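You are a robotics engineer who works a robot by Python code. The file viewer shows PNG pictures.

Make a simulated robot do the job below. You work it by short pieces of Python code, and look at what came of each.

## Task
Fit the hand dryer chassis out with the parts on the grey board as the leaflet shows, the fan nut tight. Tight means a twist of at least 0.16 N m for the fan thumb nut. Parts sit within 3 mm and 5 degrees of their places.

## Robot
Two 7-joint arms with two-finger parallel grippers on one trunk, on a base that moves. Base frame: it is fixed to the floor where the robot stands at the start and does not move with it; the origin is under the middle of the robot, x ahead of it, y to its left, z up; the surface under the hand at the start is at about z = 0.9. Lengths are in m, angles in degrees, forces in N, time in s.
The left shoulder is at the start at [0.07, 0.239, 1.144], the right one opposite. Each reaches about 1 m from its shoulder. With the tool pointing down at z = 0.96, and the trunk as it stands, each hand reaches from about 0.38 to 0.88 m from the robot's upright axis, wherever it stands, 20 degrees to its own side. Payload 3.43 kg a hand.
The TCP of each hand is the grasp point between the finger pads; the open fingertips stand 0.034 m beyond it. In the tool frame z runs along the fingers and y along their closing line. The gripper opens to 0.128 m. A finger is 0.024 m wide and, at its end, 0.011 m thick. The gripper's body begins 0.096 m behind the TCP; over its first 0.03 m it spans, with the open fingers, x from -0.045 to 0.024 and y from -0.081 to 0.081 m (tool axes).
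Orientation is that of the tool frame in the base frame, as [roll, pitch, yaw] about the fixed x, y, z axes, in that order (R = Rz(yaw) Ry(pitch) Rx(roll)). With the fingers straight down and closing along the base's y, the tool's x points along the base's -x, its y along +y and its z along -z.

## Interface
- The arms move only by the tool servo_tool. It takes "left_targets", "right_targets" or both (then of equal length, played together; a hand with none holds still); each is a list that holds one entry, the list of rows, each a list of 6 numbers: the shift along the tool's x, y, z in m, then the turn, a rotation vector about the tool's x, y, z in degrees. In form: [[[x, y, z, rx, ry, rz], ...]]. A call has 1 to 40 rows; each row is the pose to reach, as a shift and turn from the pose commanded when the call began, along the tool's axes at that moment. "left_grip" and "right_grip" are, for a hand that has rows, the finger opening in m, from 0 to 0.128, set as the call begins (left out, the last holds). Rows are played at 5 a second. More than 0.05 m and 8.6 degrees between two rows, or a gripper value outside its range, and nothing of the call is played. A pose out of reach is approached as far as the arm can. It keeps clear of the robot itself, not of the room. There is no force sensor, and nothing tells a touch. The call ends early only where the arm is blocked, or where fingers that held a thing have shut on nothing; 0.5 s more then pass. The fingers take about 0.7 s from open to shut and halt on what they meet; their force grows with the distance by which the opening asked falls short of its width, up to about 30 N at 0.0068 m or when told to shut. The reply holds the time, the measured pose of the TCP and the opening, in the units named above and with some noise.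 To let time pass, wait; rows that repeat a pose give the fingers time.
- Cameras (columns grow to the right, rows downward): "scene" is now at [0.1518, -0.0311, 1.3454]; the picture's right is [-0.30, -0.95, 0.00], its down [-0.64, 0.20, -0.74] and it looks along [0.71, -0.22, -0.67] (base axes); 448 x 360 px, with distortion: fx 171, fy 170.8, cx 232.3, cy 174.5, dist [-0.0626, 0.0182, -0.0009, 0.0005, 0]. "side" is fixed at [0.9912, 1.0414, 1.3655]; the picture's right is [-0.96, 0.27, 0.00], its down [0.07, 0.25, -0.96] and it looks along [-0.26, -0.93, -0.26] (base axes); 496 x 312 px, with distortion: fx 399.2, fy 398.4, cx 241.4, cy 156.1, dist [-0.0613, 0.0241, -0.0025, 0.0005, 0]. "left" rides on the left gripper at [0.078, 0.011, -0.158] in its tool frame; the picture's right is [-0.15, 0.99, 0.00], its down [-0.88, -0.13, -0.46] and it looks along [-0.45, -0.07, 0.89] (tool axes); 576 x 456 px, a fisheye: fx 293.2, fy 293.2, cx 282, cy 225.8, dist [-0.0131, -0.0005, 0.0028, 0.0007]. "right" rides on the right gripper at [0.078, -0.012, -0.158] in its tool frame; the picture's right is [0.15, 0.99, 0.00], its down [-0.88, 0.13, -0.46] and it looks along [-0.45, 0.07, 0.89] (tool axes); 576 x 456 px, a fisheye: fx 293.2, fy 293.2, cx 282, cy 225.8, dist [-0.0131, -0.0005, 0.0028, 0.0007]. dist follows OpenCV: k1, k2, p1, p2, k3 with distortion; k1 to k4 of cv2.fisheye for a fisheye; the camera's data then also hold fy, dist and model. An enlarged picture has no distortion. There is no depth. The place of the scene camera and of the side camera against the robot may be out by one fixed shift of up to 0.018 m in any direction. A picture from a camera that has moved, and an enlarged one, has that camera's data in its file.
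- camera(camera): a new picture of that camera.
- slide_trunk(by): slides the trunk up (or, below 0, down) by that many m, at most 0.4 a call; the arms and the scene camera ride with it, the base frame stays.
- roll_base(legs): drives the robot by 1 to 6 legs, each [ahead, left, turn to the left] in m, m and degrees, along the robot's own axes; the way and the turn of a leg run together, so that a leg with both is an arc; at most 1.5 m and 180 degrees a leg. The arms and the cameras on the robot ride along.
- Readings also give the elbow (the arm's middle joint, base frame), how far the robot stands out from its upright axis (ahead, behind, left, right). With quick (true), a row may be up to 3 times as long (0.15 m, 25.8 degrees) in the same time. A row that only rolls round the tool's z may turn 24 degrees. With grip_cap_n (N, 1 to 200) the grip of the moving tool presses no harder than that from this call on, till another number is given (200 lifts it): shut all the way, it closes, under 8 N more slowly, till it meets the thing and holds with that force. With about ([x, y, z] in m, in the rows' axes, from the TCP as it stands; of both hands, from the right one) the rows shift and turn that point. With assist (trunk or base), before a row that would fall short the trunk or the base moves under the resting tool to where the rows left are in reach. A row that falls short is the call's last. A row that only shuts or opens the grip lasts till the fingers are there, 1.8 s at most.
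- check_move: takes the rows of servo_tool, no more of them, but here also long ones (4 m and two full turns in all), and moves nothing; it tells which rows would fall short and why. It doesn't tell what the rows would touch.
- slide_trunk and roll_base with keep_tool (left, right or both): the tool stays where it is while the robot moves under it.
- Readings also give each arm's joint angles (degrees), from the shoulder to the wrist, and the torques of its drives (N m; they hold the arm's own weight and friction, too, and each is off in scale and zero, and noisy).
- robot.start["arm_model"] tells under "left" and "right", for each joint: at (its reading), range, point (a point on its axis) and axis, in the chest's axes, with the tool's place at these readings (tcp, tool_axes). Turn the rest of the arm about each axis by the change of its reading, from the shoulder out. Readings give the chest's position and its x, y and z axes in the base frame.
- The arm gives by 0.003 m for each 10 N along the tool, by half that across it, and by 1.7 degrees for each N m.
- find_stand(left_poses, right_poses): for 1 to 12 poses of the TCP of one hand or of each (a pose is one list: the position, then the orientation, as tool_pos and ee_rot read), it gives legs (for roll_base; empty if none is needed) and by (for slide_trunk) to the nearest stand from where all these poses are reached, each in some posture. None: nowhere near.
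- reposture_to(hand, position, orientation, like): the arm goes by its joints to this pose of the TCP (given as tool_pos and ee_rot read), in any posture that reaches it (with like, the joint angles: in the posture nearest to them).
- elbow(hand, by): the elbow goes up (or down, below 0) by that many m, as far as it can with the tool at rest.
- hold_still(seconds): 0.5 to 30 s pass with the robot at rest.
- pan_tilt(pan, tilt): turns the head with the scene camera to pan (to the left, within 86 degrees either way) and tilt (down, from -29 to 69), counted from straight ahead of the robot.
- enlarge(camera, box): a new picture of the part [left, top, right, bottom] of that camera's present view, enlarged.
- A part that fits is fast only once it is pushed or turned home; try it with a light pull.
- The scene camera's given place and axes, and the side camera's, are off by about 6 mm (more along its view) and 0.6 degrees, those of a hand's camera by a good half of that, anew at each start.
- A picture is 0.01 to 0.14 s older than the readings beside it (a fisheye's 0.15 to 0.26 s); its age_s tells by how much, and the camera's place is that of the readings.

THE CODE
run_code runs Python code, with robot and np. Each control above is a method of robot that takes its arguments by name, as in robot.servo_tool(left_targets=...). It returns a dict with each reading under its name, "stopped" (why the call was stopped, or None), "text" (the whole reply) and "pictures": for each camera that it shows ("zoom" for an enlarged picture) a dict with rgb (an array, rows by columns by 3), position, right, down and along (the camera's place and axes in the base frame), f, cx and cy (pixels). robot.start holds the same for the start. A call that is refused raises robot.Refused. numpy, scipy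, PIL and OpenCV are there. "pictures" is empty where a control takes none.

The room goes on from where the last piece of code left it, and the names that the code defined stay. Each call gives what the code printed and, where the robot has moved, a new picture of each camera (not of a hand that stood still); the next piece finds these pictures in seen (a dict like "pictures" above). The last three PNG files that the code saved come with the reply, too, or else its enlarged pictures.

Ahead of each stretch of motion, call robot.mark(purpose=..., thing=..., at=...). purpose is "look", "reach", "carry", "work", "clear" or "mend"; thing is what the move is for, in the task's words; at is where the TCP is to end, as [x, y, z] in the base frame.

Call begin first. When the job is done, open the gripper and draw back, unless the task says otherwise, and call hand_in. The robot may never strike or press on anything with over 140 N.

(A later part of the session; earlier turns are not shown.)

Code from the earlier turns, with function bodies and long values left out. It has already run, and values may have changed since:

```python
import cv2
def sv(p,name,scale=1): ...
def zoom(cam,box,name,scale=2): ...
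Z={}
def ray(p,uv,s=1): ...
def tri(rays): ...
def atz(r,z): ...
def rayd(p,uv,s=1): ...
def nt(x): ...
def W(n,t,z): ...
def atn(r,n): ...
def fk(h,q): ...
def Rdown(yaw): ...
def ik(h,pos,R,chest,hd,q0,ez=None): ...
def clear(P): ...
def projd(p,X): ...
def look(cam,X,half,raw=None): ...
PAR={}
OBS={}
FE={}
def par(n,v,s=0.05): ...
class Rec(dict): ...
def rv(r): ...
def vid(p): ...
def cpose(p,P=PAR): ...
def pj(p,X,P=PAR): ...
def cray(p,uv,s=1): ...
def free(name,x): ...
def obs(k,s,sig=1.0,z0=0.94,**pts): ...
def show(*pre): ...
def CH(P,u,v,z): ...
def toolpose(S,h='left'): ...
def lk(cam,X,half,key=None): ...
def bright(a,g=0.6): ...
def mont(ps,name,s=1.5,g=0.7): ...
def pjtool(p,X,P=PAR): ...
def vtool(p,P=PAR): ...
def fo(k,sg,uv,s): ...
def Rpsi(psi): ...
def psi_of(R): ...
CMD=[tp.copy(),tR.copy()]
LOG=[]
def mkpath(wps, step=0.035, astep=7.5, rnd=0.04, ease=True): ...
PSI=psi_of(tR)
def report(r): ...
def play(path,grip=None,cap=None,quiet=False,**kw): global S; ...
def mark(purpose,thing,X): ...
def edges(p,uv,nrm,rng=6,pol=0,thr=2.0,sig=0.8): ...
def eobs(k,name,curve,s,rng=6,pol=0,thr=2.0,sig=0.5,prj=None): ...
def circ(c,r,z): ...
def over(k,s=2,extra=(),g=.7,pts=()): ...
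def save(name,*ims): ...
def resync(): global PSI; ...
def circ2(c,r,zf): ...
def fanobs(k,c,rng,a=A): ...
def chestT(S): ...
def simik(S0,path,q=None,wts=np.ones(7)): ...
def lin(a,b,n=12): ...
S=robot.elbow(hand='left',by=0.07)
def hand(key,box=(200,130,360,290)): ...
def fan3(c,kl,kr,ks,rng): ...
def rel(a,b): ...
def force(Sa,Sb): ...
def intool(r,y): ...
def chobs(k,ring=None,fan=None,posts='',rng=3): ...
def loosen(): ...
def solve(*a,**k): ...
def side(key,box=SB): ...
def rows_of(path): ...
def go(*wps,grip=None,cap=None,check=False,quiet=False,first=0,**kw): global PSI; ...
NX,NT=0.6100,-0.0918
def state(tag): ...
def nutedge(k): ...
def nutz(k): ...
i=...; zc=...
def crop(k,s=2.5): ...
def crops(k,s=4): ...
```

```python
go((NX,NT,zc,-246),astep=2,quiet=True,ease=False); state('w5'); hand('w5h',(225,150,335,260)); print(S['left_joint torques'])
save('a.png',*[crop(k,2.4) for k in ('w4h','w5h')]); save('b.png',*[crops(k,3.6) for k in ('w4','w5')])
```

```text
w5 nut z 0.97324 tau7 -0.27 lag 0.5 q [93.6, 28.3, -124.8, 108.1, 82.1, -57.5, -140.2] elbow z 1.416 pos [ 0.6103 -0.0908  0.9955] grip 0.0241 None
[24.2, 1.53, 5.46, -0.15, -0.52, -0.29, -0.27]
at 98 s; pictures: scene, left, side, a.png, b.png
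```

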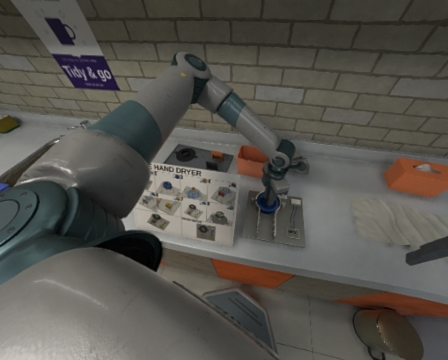

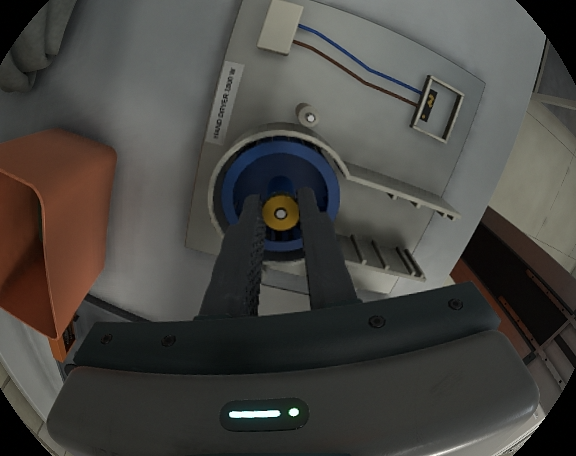

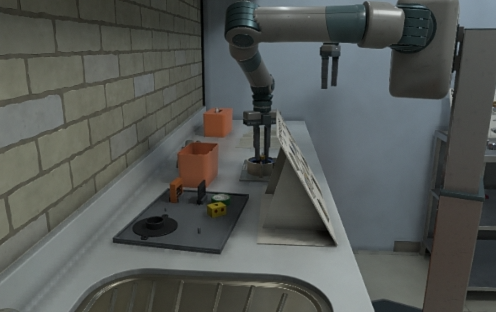

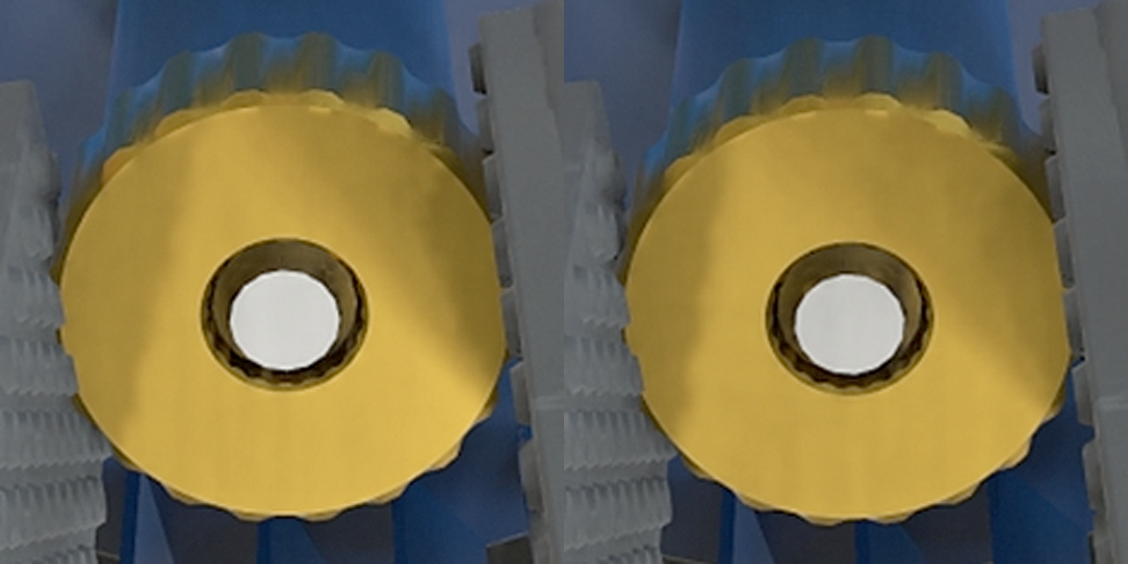

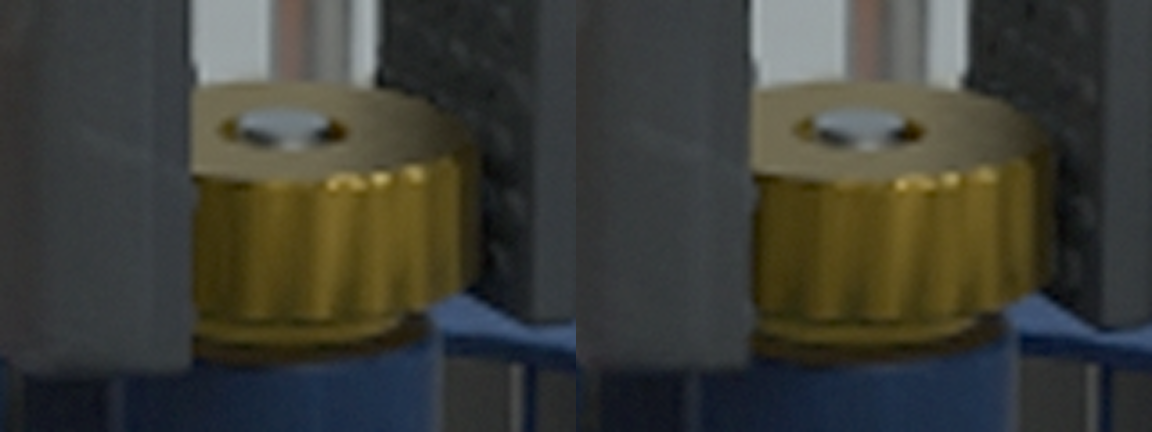

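```python
go((NX,NT,zc,-254),astep=2.7,quiet=True,ease=False); state('w6'); hand('w6h',(225,150,335,260)); print(S['left_joint torques'])
save('a.png',*[crop(k,2.4) for k in ('w5h','w6h')]); mont([Z['s15'],Z['w6']],'b.png',1.7)
```

```text
w6 nut z 0.97323 tau7 -0.38 lag 0.7 q [93.8, 28.1, -125.0, 108.1, 82.2, -57.4, -148.1] elbow z 1.417 pos [ 0.6102 -0.0907  0.9954] grip 0.0241 None
[25.6, 0.92, 6.9, -0.59, -0.66, -0.13, -0.38]
at 99 s; pictures: scene, left, side, a.png, b.png
```

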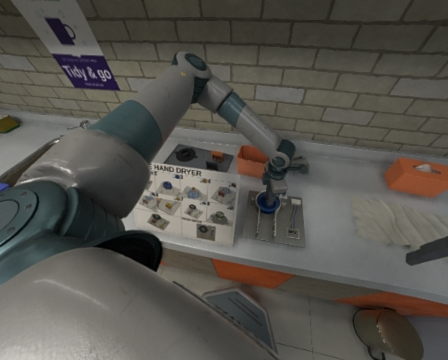

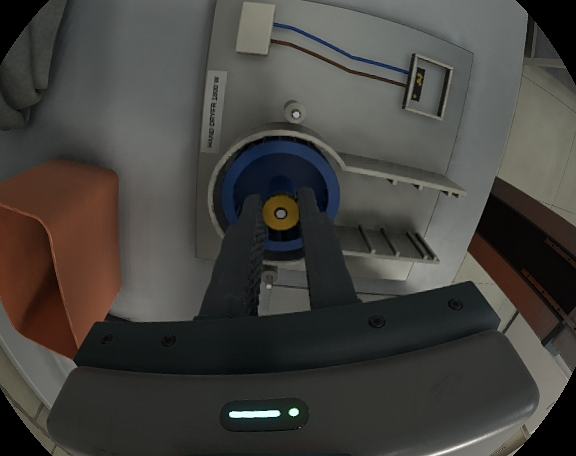

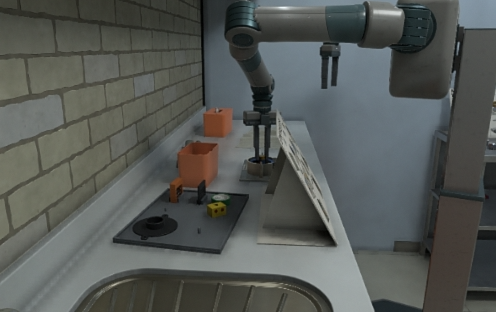

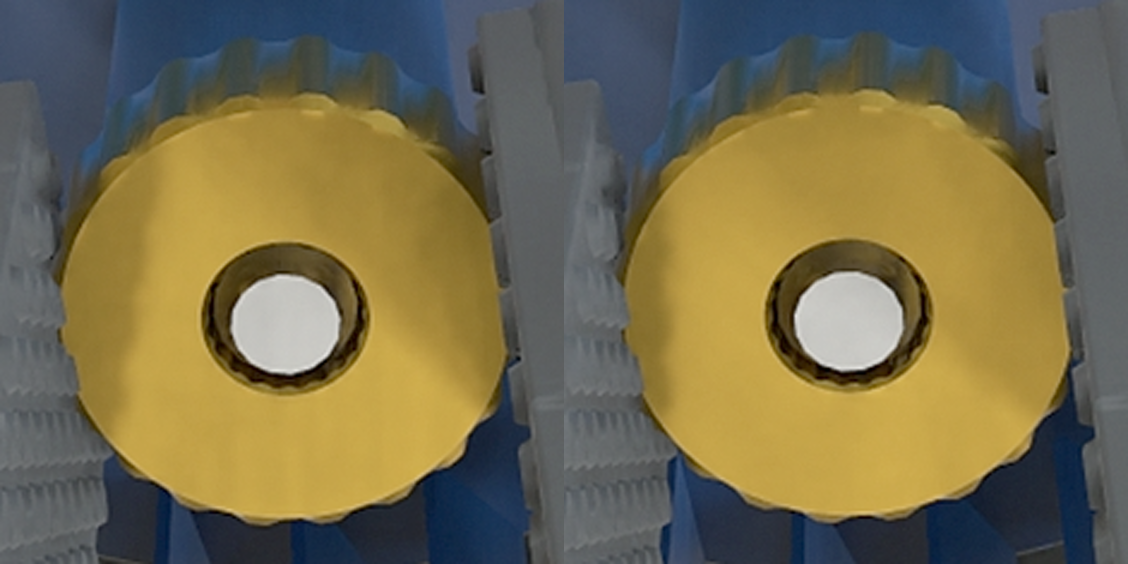

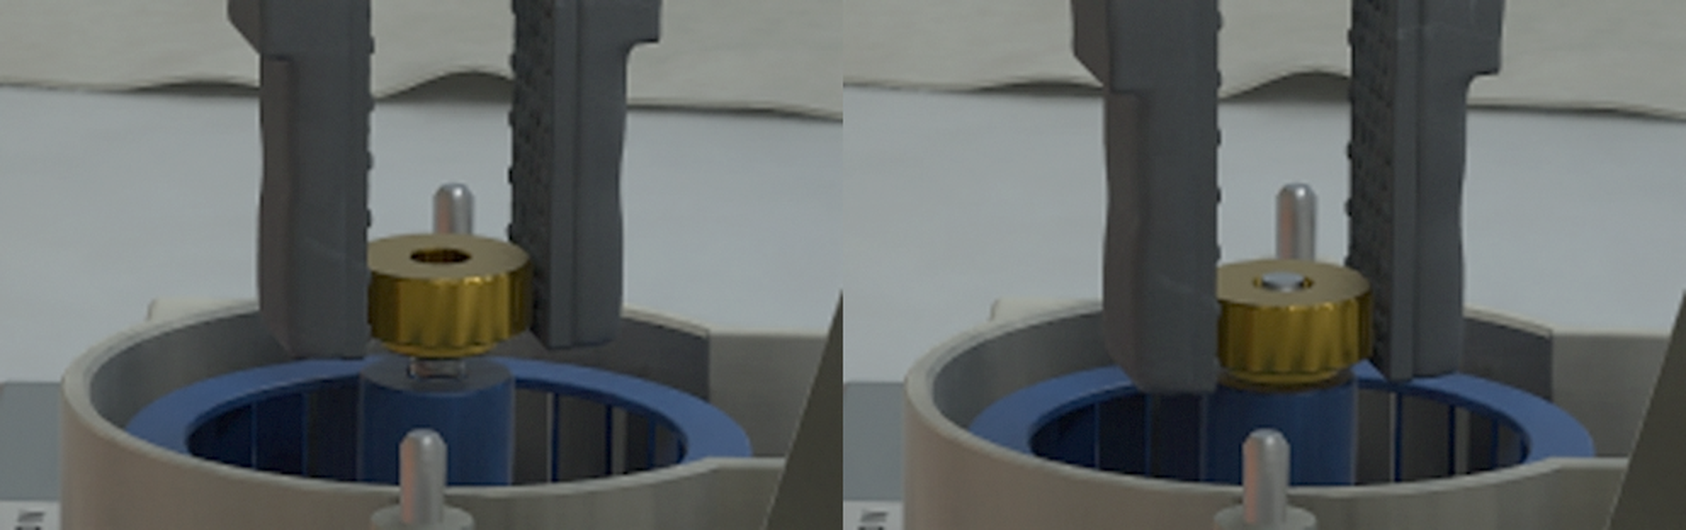

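```python
def boxc(pre,names=('NL','NR','FR','FL')):
    C=np.array([FE[pre+n](PAR) for n in names]); d=C[0]-C[1]+C[3]-C[2]; return C.mean(0),-np.degrees(np.arctan2(d[0],d[1])),np.linalg.norm(d)/2,np.linalg.norm(C[3]-C[0]+C[2]-C[1])/2
hc,hy,hl,hw=boxc('h'); print(hc,hy,hl,hw, boxc('g'))
mark('clear','fan thumb nut',(0.61,-0.0912,1.03))
go((NX,NT,1.02,PSI),grip=0.04,first=1,quiet=True)
mark('reach','heater',(hc[0],hc[1],0.985))
go((NX,NT,1.05,-246),(0.70,-0.03,1.10,-200),(0.84,0.17,1.10,-120),(hc[0],hc[1],1.05,-90+hy),(hc[0],hc[1],1.012,-90+hy),grip=0.04,astep=8.2)
p=hand('h1',(195,130,365,300)); print(vtool(p)[0]); save('a.png',over('h1',2,pts=[FE['h'+n](PAR) for n in ('NL','NR','FR','FL')]))
```

```text
[0.8578 0.1976 0.9667] -6.715063011728769 0.062287701802659606 0.017152036923093576 (array([0.7783, 0.2069, 0.9669]), np.float64(-6.766241602551718), np.float64(0.06212318722267722), np.float64(0.005240060785878688))
t=105.7 stopped None | pos [0.8589 0.1994 1.0114] psi -96.8 tilt [ 0.09 -0.11] | cmd [0.8578 0.1976 1.012 ] | grip 0.04
   q [91.2, 53.8, -120.0, 73.6, 99.6, -62.2, -55.4] tau [22.88, -0.16, 7.29, -2.16, -0.02, -0.02, -0.03] elbow [0.606 0.376 1.402] chest z 1.4113
[0.8578 0.1991 1.0132]
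at 106 s; pictures: scene, left, side, a.png
```

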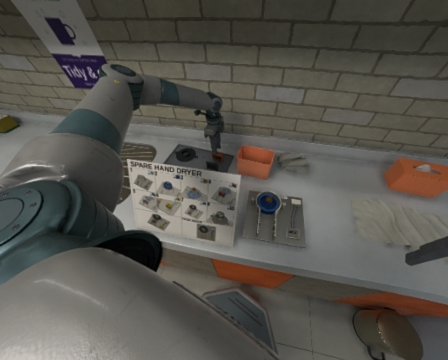

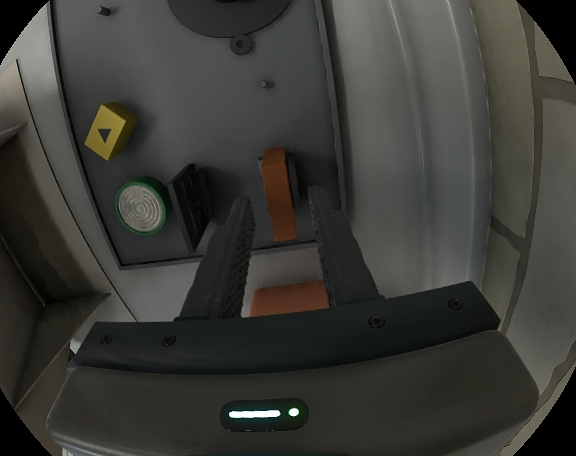

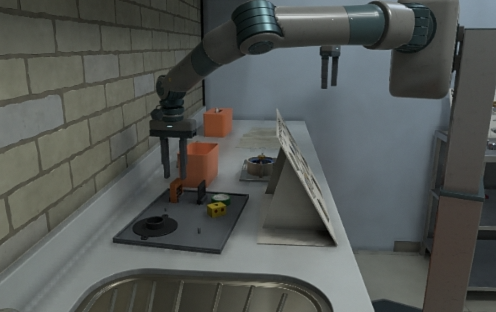

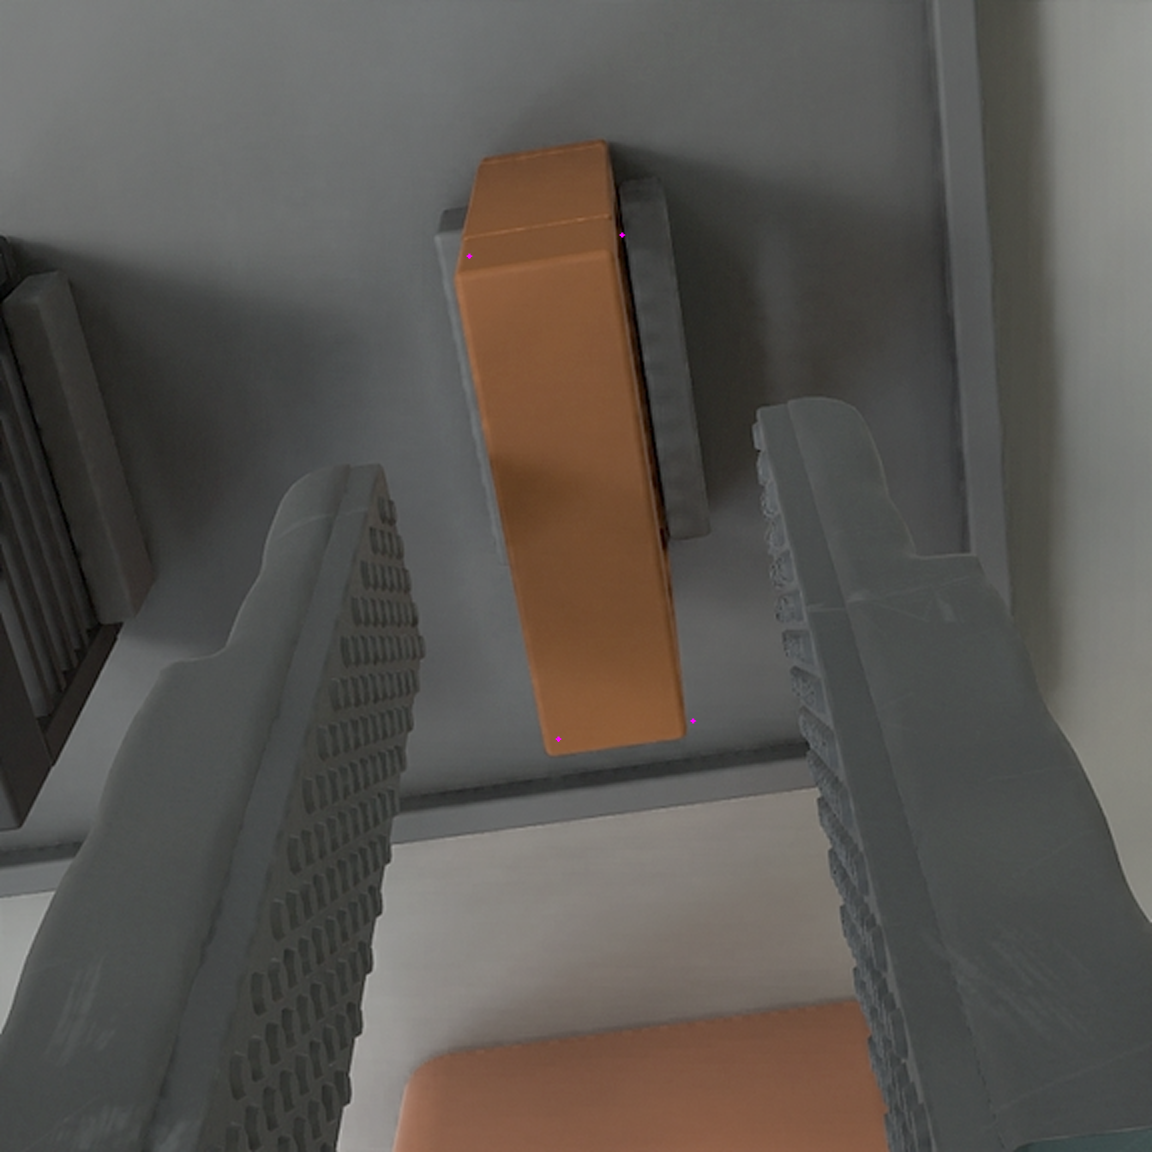

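```python
obs('h1',2,hNL=(457,272),hFL=(613,251),hNR=(549,756),hFR=(686,737))
solve(2); hc,hy,hl,hw=boxc('h'); tp,tR=vtool(Z['h1']); print(hc,hy,tp,psi_of(tR),tR.T@(hc-tp))
d=hc-tp; tgt=CMD[0]+[d[0]*.8,d[1]*.7,d[2]+0.017]; print(tgt)
go((*tgt,PSI),step=0.01,grip=0.034)
go((*tgt,PSI),grip=0.0)
hand('h2',(195,130,365,300))
mark('carry','heater',(0.518,-0.0913,0.989))
go((tgt[0],tgt[1],1.02,PSI),step=0.015)
hand('h3',(195,130,365,300)); mont([Z['h2'],Z['h3']],'a.png',1.5)
```

```text
[0.8573 0.1975 0.9677] -6.660914504394254 [0.8586 0.1999 1.0122] -96.73896654578809 [-0.0025 -0.0011  0.0445]
[0.8567 0.196  0.9845]
t=107.7 stopped None | pos [0.8582 0.1971 0.9856] psi -96.7 tilt [-0.01 -0.1 ] | cmd [0.8567 0.196  0.9845] | grip 0.0338
   q [88.7, 52.5, -120.8, 71.8, 100.1, -59.4, -55.8] tau [23.42, 1.64, 6.46, -1.93, -0.26, 0.0, 0.03] elbow [0.608 0.366 1.39 ] chest z 1.4111
t=108.2 stopped None | pos [0.8583 0.1971 0.9857] psi -96.7 tilt [-0.1   0.01] | cmd [0.8567 0.196  0.9845] | grip 0.017
   q [88.6, 52.4, -120.8, 71.6, 100.2, -59.5, -55.9] tau [22.42, 0.45, 6.4, -2.58, 0.0, 0.13, -0.06] elbow [0.608 0.366 1.39 ] chest z 1.4111
t=109.5 stopped None | pos [0.8568 0.199  1.0192] psi -96.7 tilt [-0.1   0.01] | cmd [0.8567 0.196  1.02  ] | grip 0.017
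   q [92.0, 54.2, -119.8, 74.6, 99.3, -63.1, -54.7] tau [23.47, -0.19, 7.27, -2.0, 0.03, -0.04, 0.0] elbow [0.606 0.381 1.408] chest z 1.4111
at 109 s; pictures: scene, left, side, a.png
```

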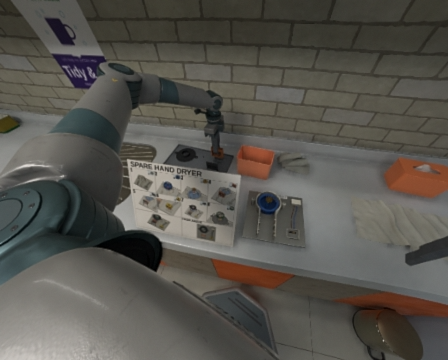

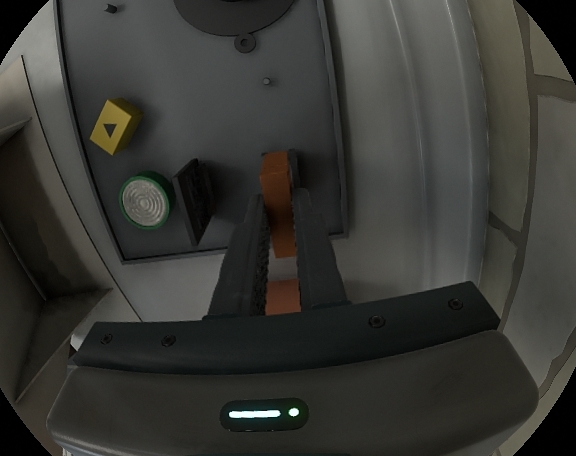

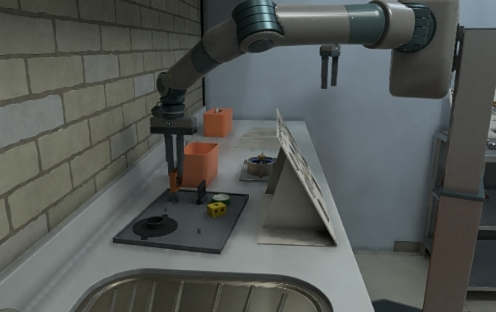

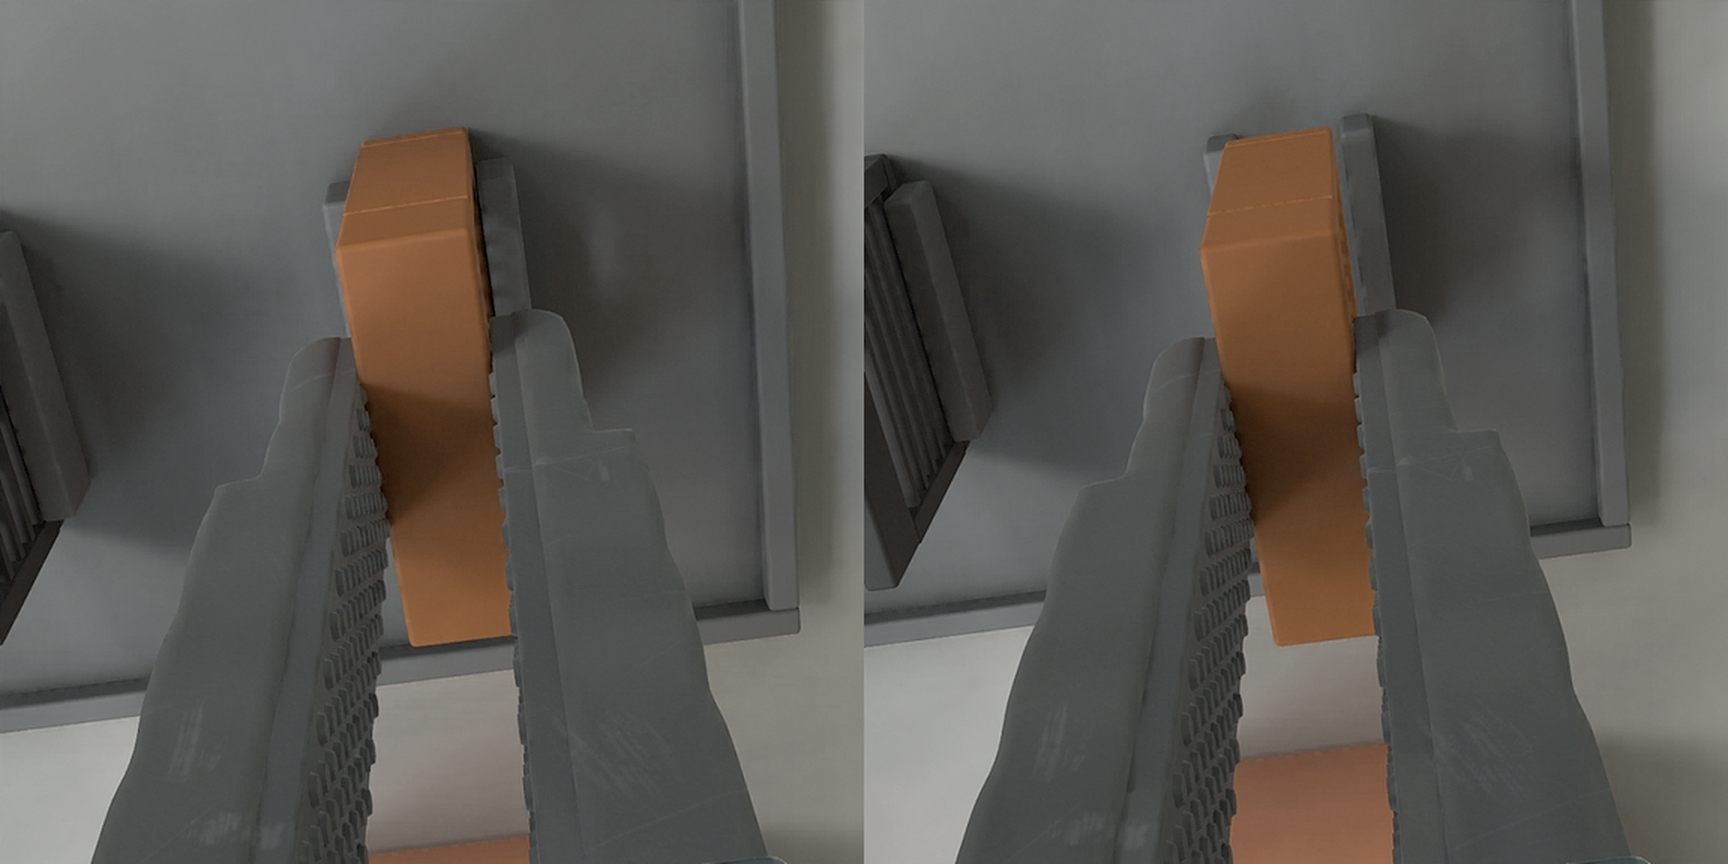

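```python
slotH=CH(PAR,(PAR['ch.u3']+PAR['ch.u4'])/2,0,PAR['ch.zw']); slotG=CH(PAR,(PAR['ch.u1']+PAR['ch.u2'])/2,0,PAR['ch.zw']); print(slotH,slotG)
wps=[(tgt[0],tgt[1],1.078,PSI),(0.70,0.15,1.08,-94),(0.68,-0.075,1.078,-91),(slotH[0],slotH[1]-.0005,1.078,-90),(slotH[0],slotH[1]-.0005,1.040,-89.9)]
o=simik(S,mkpath(wps+[(slotH[0],slotH[1],0.985,-90)])[0]); print([round(float(x[2]),3) for x in o],o[-1])
if min(x[2] for x in o)>0.09:
    go(*wps,step=0.03,rnd=.035)
    p=hand('h4',(195,130,365,300)); print(vtool(p)[0]); hand('h4w',(170,70,450,300)); lk('right',(0.518,-0.092,0.985),0.08,'r15'); lk('right',(0.61,-0.092,0.96),0.08,'r15a');lk('scene',(0.53,-0.092,0.97),0.11,'hs1')
    save('a.png',over('h4',1.5),over('h4w',1.5)); save('b.png',over('r15',2)); save('c.png',over('hs1',2.6))
```

```text
[ 0.5177 -0.0912  0.9572] [ 0.4718 -0.0912  0.9572]
[0.235, 0.25, 0.252, 0.245, 0.235, 0.221, 0.207, 0.202, 0.199, 0.197, 0.197, 0.202, 0.204, 0.197, 0.187, 0.181, 0.18, 0.17, 0.143, 0.116, 0.106] (array([  88.7263,   25.616 , -122.0941,  119.3431,   71.4933,  -62.653 ,   32.7063]), array([0.6506, 0.1732, 1.3847]), np.float64(0.10646482991250132))
t=114.9 stopped None | pos [ 0.5175 -0.0934  1.04  ] psi -90.0 tilt [ 0.1 -0.1] | cmd [ 0.5177 -0.0917  1.04  ] | grip 0.017
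   q [94.6, 27.1, -119.6, 124.0, 77.0, -65.1, 32.9] tau [22.49, 0.82, 6.54, 0.86, -0.17, 0.13, -0.06] elbow [0.652 0.182 1.428] chest z 1.4101
[ 0.5166 -0.0926  1.0411]
at 115 s; pictures: scene, left, side, a.png, b.png, c.png
```

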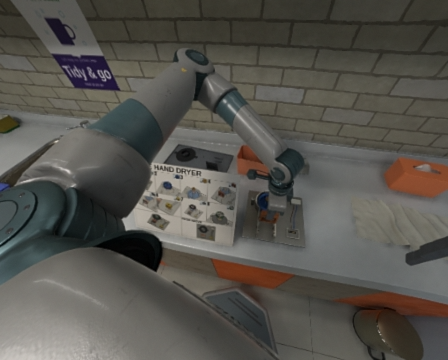

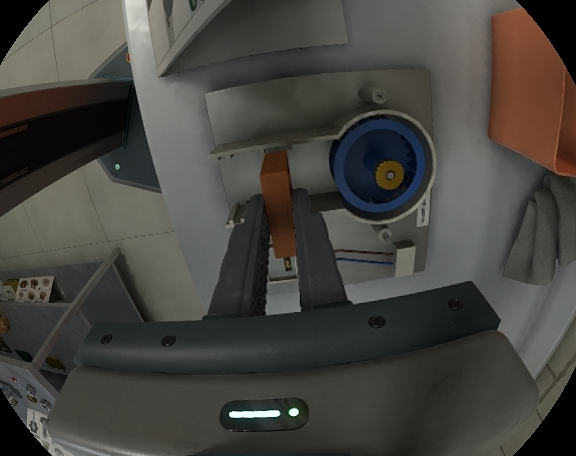

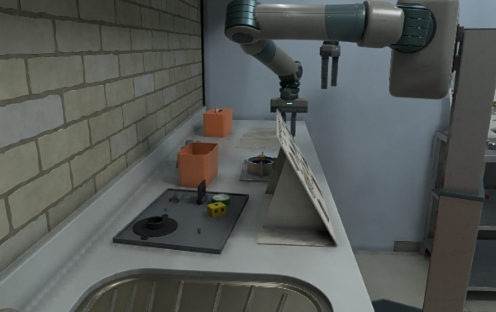

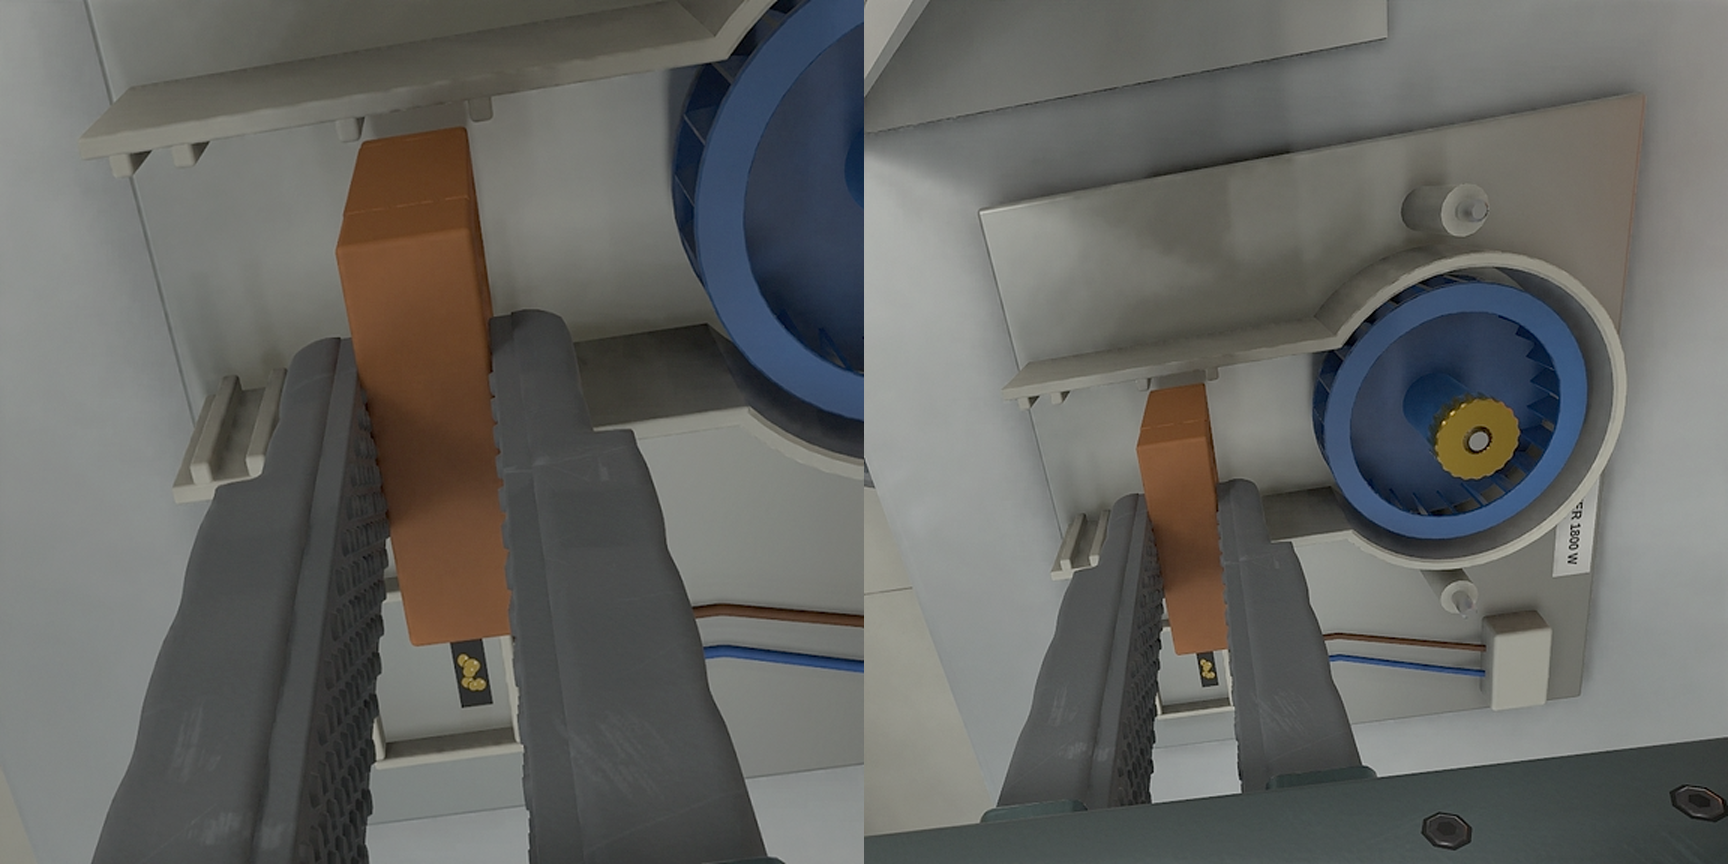

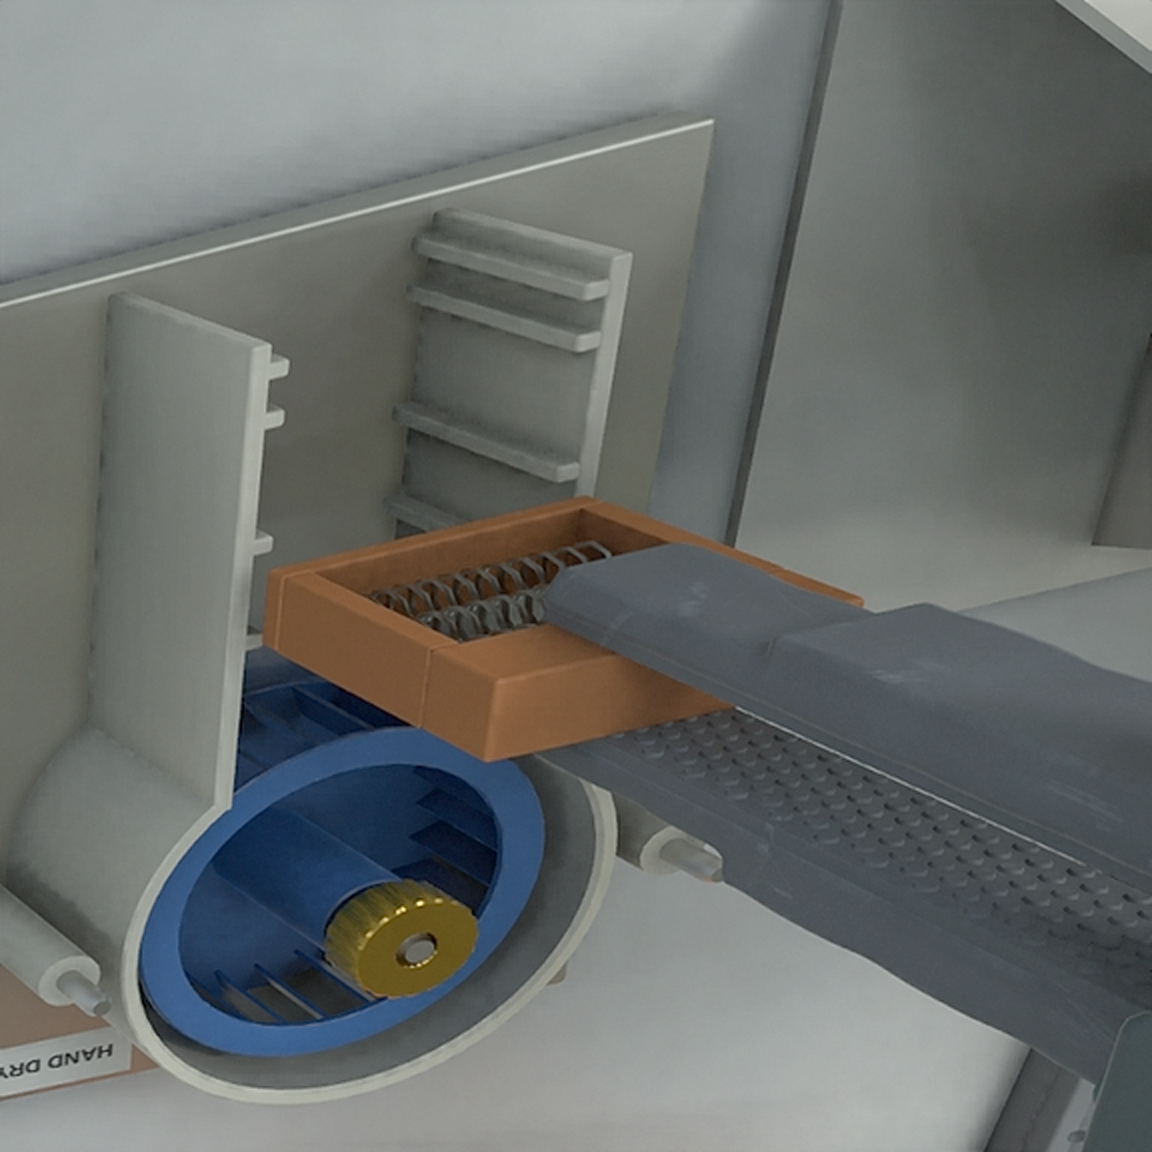

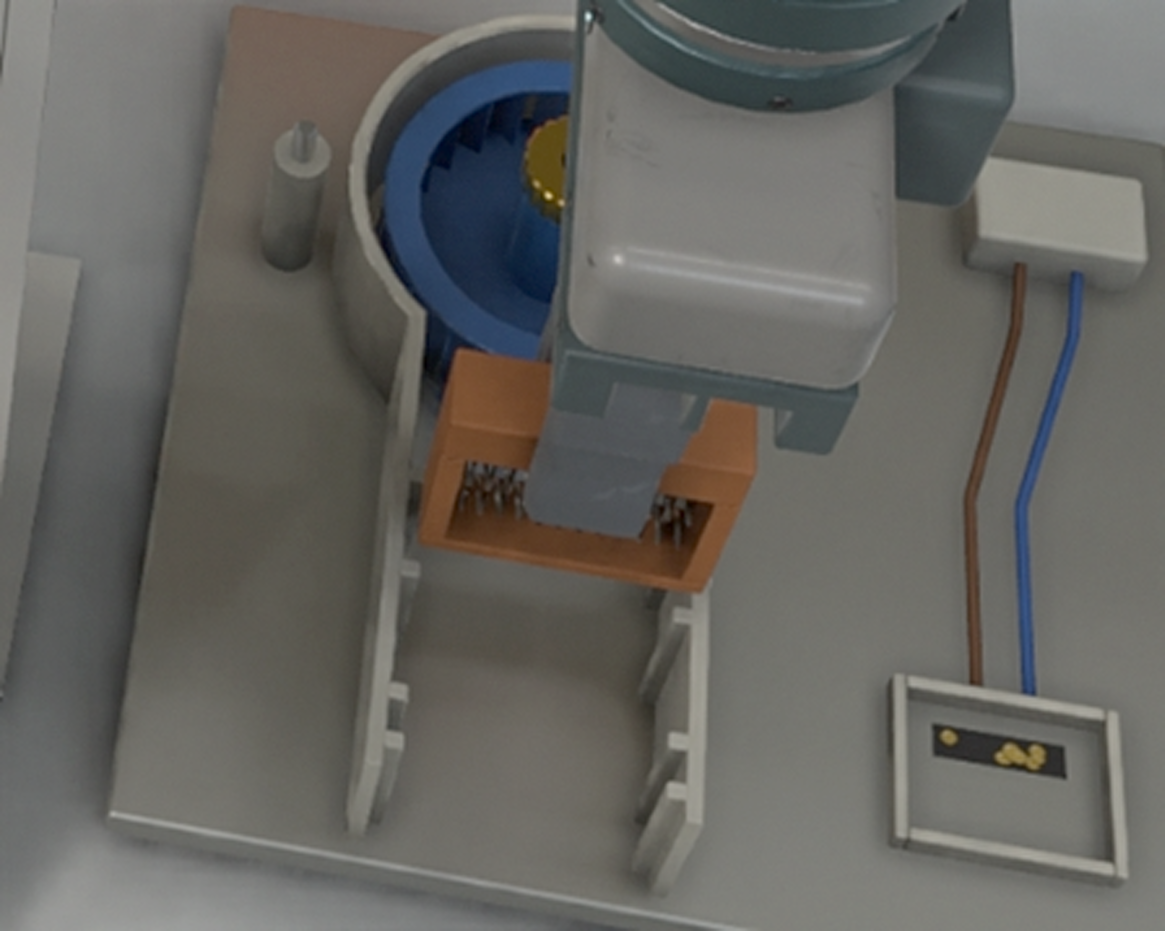

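```python
def body(name,x,dims,dn):
    for a,v in zip('ntz',x): par(f'{name}.{a}',v,.02)
    par(name+'.yaw',0,.05); par(name+'.r0',0,.02); par(name+'.r1',0,.02)
    for a,v in zip('abc',dims): par(f'{dn}.{a}',v,.001)
    def T(P,X): return np.array([P[name+'.n'],P[name+'.t'],P[name+'.z']])+np.array(X)@rv([P[name+'.r0'],P[name+'.r1'],P[name+'.yaw']]).T
    for nf,a in (('N',-1),('F',1)):
        for lr,b in (('L',1),('R',-1)):
            for tb,c in (('t',1),('b',0)):
                FE[f'{name}_{nf}{lr}{tb}']=lambda P,a=a,b=b,c=c:T(P,[a*P[dn+'.a']/2,b*P[dn+'.b']/2,c*P[dn+'.c']])
    return T
body('H1',(0.5175,-0.093,0.962),(0.0175,0.0625,0.0595),'Hd')
obs('h4',1.5,L1=(121,165),L2=(184,156),L3=(347,130),L4=(481,109),R1=(200,472),R2=(255,466),pNR=(462,708),pFR=(493,704),H1_NLt=(336,248),H1_FLt=(473,228),H1_NRt=(410,647),H1_NLb=(361,142),H1_FLb=(466,126))
obs('h4w',1.5,postL=(1465-864,210),pinL=(1477-864,210),postR=(1459-864,596),pinR=(1467-864,609),shaft=(1479-864,440))
obs('r15',2,L1=(597,288),L2=(588,341),L3=(568,470),R1=(279,366),R2=(275,417),R3=(263,542),postR=(70,980),pinR=(102,1006),shaft=(419,950),H1_NRt=(497,679),H1_FRt=(484,762),H1_NRb=(270,571),H1_FRb=(263,642),H1_NLb=(585,495),H1_NLt=(864,597))
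obs('hs1',2.6,L1=(393,740),L2=(398,691),L3=(410,569),R1=(676,791),R2=(678,741),R3=(682,616),postL=(302,153),pNL=(932,754),pFL=(933,724),pNR=(1067,779),pFR=(1064,746),H1_NLt=(447,424),H1_FLt=(456,350),H1_NRt=(756,473),H1_NLb=(419,544),H1_NRb=(704,593))
solve(2)
chobs('h4w',np.arange(-135,136,6),None,'LR'); chobs('r15',np.arange(-135,60,6)); solve(2)
for k in list(OBS)[-8:]: print(k[:2],np.abs(OBS[k](PAR)).max().round(1))
show('H1','Hd','ch.'); slotH=CH(PAR,(PAR['ch.u3']+PAR['ch.u4'])/2,0,PAR['ch.zw']); print((np.array([PAR['H1.'+a] for a in 'ntz'])-slotH)*1e3, vtool(Z['h4'])[0])
```

```text
('h4', 'L1') 1.3
('h4w', 'postL') 2.2
('r15', 'L1') 1.1
('hs1', 'L1') 1.1
('h4w', 'ring') 0.6
('h4w', 'postL') 2.1
('h4w', 'postR') 1.9
('r15', 'ring') 0.5
H1.n=517.44(0.40)  H1.t=-93.43(0.37)  H1.z=964.26(0.89)  H1.yaw=-0.29(0.19)  H1.r0=-0.07(0.16)  H1.r1=-0.44(0.18)
Hd.a=17.76(0.18)  Hd.b=62.45(0.20)  Hd.c=58.90(0.33)
ch.n=609.58(0.36)  ch.t=-91.11(0.32)  ch.yaw=0.05(0.05)  ch.zw=957.53(0.85)  ch.zp=912.53(0.90)  ch.zpost=958.40(0.86)  ch.zpin=970.10(0.85)  ch.zs=973.94(0.87)  ch.vp=65.99(0.09)  ch.vr=30.19(0.05)  ch.u1=-143.42(0.18)  ch.u2=-132.42(0.17)  ch.u3=-103.55(0.14)  ch.u4=-80.61(0.12)  ch.su=-109.97(0.17)  ch.sv=-109.90(0.16)  ch.sa=18.00(0.08)  ch.sb=22.44(0.08)  ch.sz=919.64(0.90)  ch.ro=53.91(0.06)  ch.rb=22.00(0.13)  ch.zb=920.30(0.98)  ch.rp=6.91(0.06)
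[-0.0654 -2.2482  6.7285] [ 0.5169 -0.0925  1.0403]
at 115 s; pictures: none, as the robot has not moved
```

```python
par('ch.wi',.0322,.001);par('ch.wo',.0352,.001)
def wall(k,sg,io,us,rng=3): eobs(k,'w%d%s'%(sg,io),lambda P,s:CH(P,s,sg*P['ch.w'+io],P['ch.zw']),us,rng)
UU=np.arange(-.074,-.045,.003); U2=np.r_[UU,np.arange(-.127,-.108,.003),np.arange(-.098,-.085,.003)]
for k in ('l1b','r0b','l6b'):
    for sg in (1,-1):
        wall(k,sg,'i',U2,2); wall(k,sg,'o',U2,2)
wall('h4',1,'i',U2); wall('h4',-1,'o',np.arange(-.066,-.045,.003)); solve(2); show('ch.w')
def track(ko,kn,names,win=7):
    po,pn=Z[ko],Z[kn]; out={}
    for n in names:
        X=FE[n](PAR); a=pj(po,X)[0]; b=pj(pn,X)[0]
        Tm=cv2.getRectSubPix(po['rgb'],(2*win+1,)*2,tuple(map(float,a))); I=cv2.getRectSubPix(pn['rgb'],(2*win+25,)*2,tuple(map(float,b)))
        M=cv2.matchTemplate(I,Tm,cv2.TM_CCOEFF_NORMED); M4=cv2.resize(M,None,fx=8,fy=8,interpolation=cv2.INTER_CUBIC); j,i=np.unravel_index(M4.argmax(),M4.shape)
        if M4.max()>.75: out[n]=b+[(i+.5)/8-.5-12,(j+.5)/8-.5-12]
    if out: obs(kn,1,sig=.7,**out)
    return list(out)
def moved(ko,kn,X):
    a,A_=vtool(Z[ko]);b,B=vtool(Z[kn]); return b+B@A_.T@(X-a)
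def slots(): return CH(PAR,(PAR['ch.u3']+PAR['ch.u4'])/2,0,PAR['ch.zw']),CH(PAR,(PAR['ch.u1']+PAR['ch.u2'])/2,0,PAR['ch.zw'])
def vec(n): return np.array([PAR[n+'.'+a] for a in 'ntz'])
print((vec('H1')-slots()[0])*1e3)
c=CMD[0]+[0.0001,0.0019,-0.0042]
go((*c,-89.7),step=0.003)
hand('h5',(195,130,365,300)); hand('h5w',(170,70,450,300)); lk('scene',(0.53,-0.092,0.97),0.11,'hs2')
print(track('h4','h5',['L1','L2','L3','L4','R1','R2'],10)); solve(2)
for rng in (4,2): chobs('h5w',np.arange(-135,136,6),None,'LR',rng); wall('h5',1,'i',UU); wall('h5',-1,'o',np.arange(-.066,-.045,.003)); solve(1)
print((moved('h4','h5',vec('H1'))-slots()[0])*1e3)
save('a.png',over('h5',1.5),over('hs2',2))
```

```text
no edge l1b w1o
no edge l1b w-1o
no edge r0b w1o
no edge r0b w-1o
no edge l6b w1o
ch.wi=32.19(0.05)  ch.wo=35.67(0.09)
[-0.0671 -2.242   6.7161]
t=115.7 stopped None | pos [ 0.5185 -0.0899  1.0344] psi -90.0 tilt [ 0.1 -0.1] | cmd [ 0.5178 -0.0898  1.0358] | grip 0.017
   q [94.1, 27.4, -119.9, 123.9, 76.3, -64.9, 32.7] tau [22.38, 0.89, 6.8, 0.99, -0.21, 0.13, 0.03] elbow [0.649 0.183 1.421] chest z 1.4101
['L1', 'L2', 'L3', 'R1']
[1.4322 0.42   2.7988]
at 116 s; pictures: scene, left, side, a.png
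```

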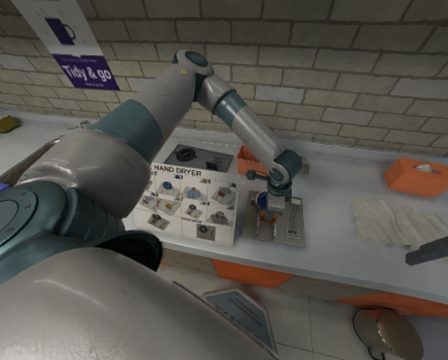

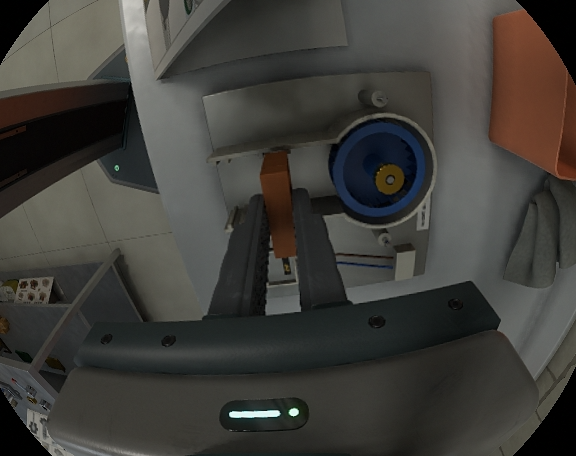

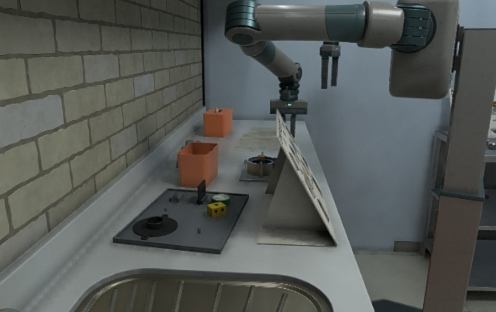

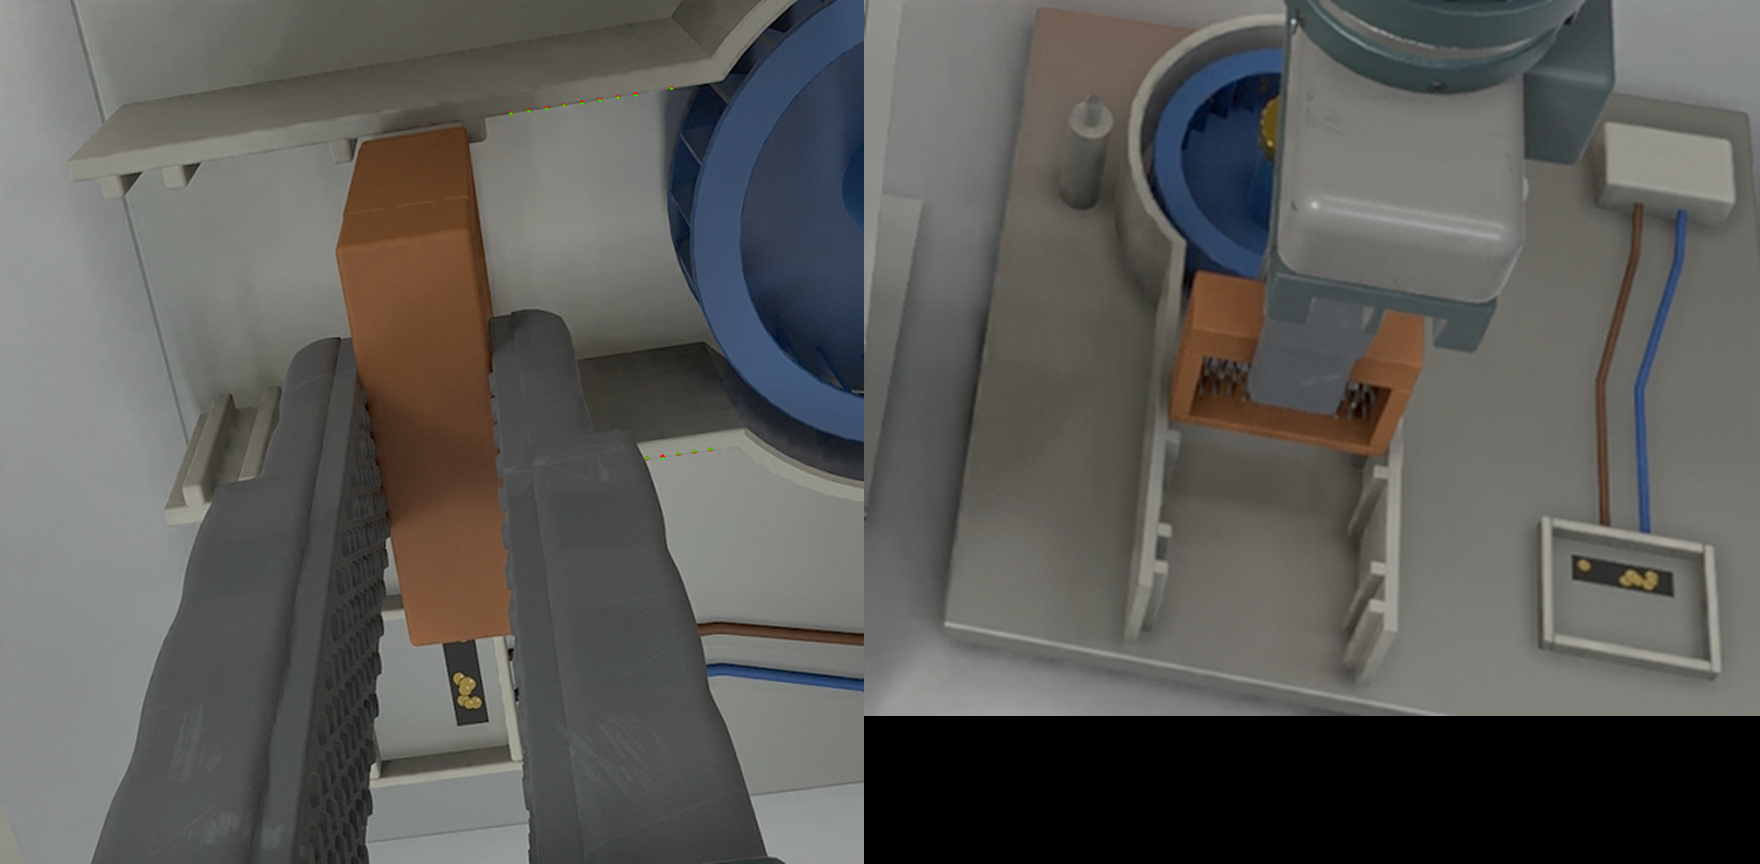

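```python
S0=S
c=CMD[0]+[-0.0008,0,-0.001]
go((*c,-89.7),(c[0],c[1],c[2]-0.006,-89.7),step=0.0017,rnd=.0005,ease=False)
print(force(S0,S))
hand('h6',(195,130,365,300)); hand('h6w',(170,70,450,300)); lk('right',(0.518,-0.092,0.975),0.08,'r16')
print(track('h5','h6',['L1','L2','L3','R1'],10)); solve(2)
for rng in (4,2): chobs('h6w',np.arange(-135,136,6),None,'LR',rng); wall('h6',1,'i',UU); solve(1)
print((moved('h4','h6',vec('H1'))-slots()[0])*1e3)
save('a.png',over('h6',1.4),over('r16',1.4))
```

```text
t=117.1 stopped None | pos [ 0.5179 -0.09    1.03  ] psi -89.6 tilt [ 0.1 -0.2] | cmd [ 0.517  -0.0898  1.0288] | grip 0.017
   q [93.8, 27.2, -120.6, 123.8, 75.4, -64.2, 33.6] tau [21.76, 0.4, 5.46, 1.27, 0.11, -0.24, 0.06] elbow [0.651 0.184 1.422] chest z 1.4099
[ 0.408  -2.0674  1.2554]
['L1', 'L2', 'L3', 'R1']
[ 0.4436  0.4425 -3.8303]
at 117 s; pictures: scene, left, side, a.png
```

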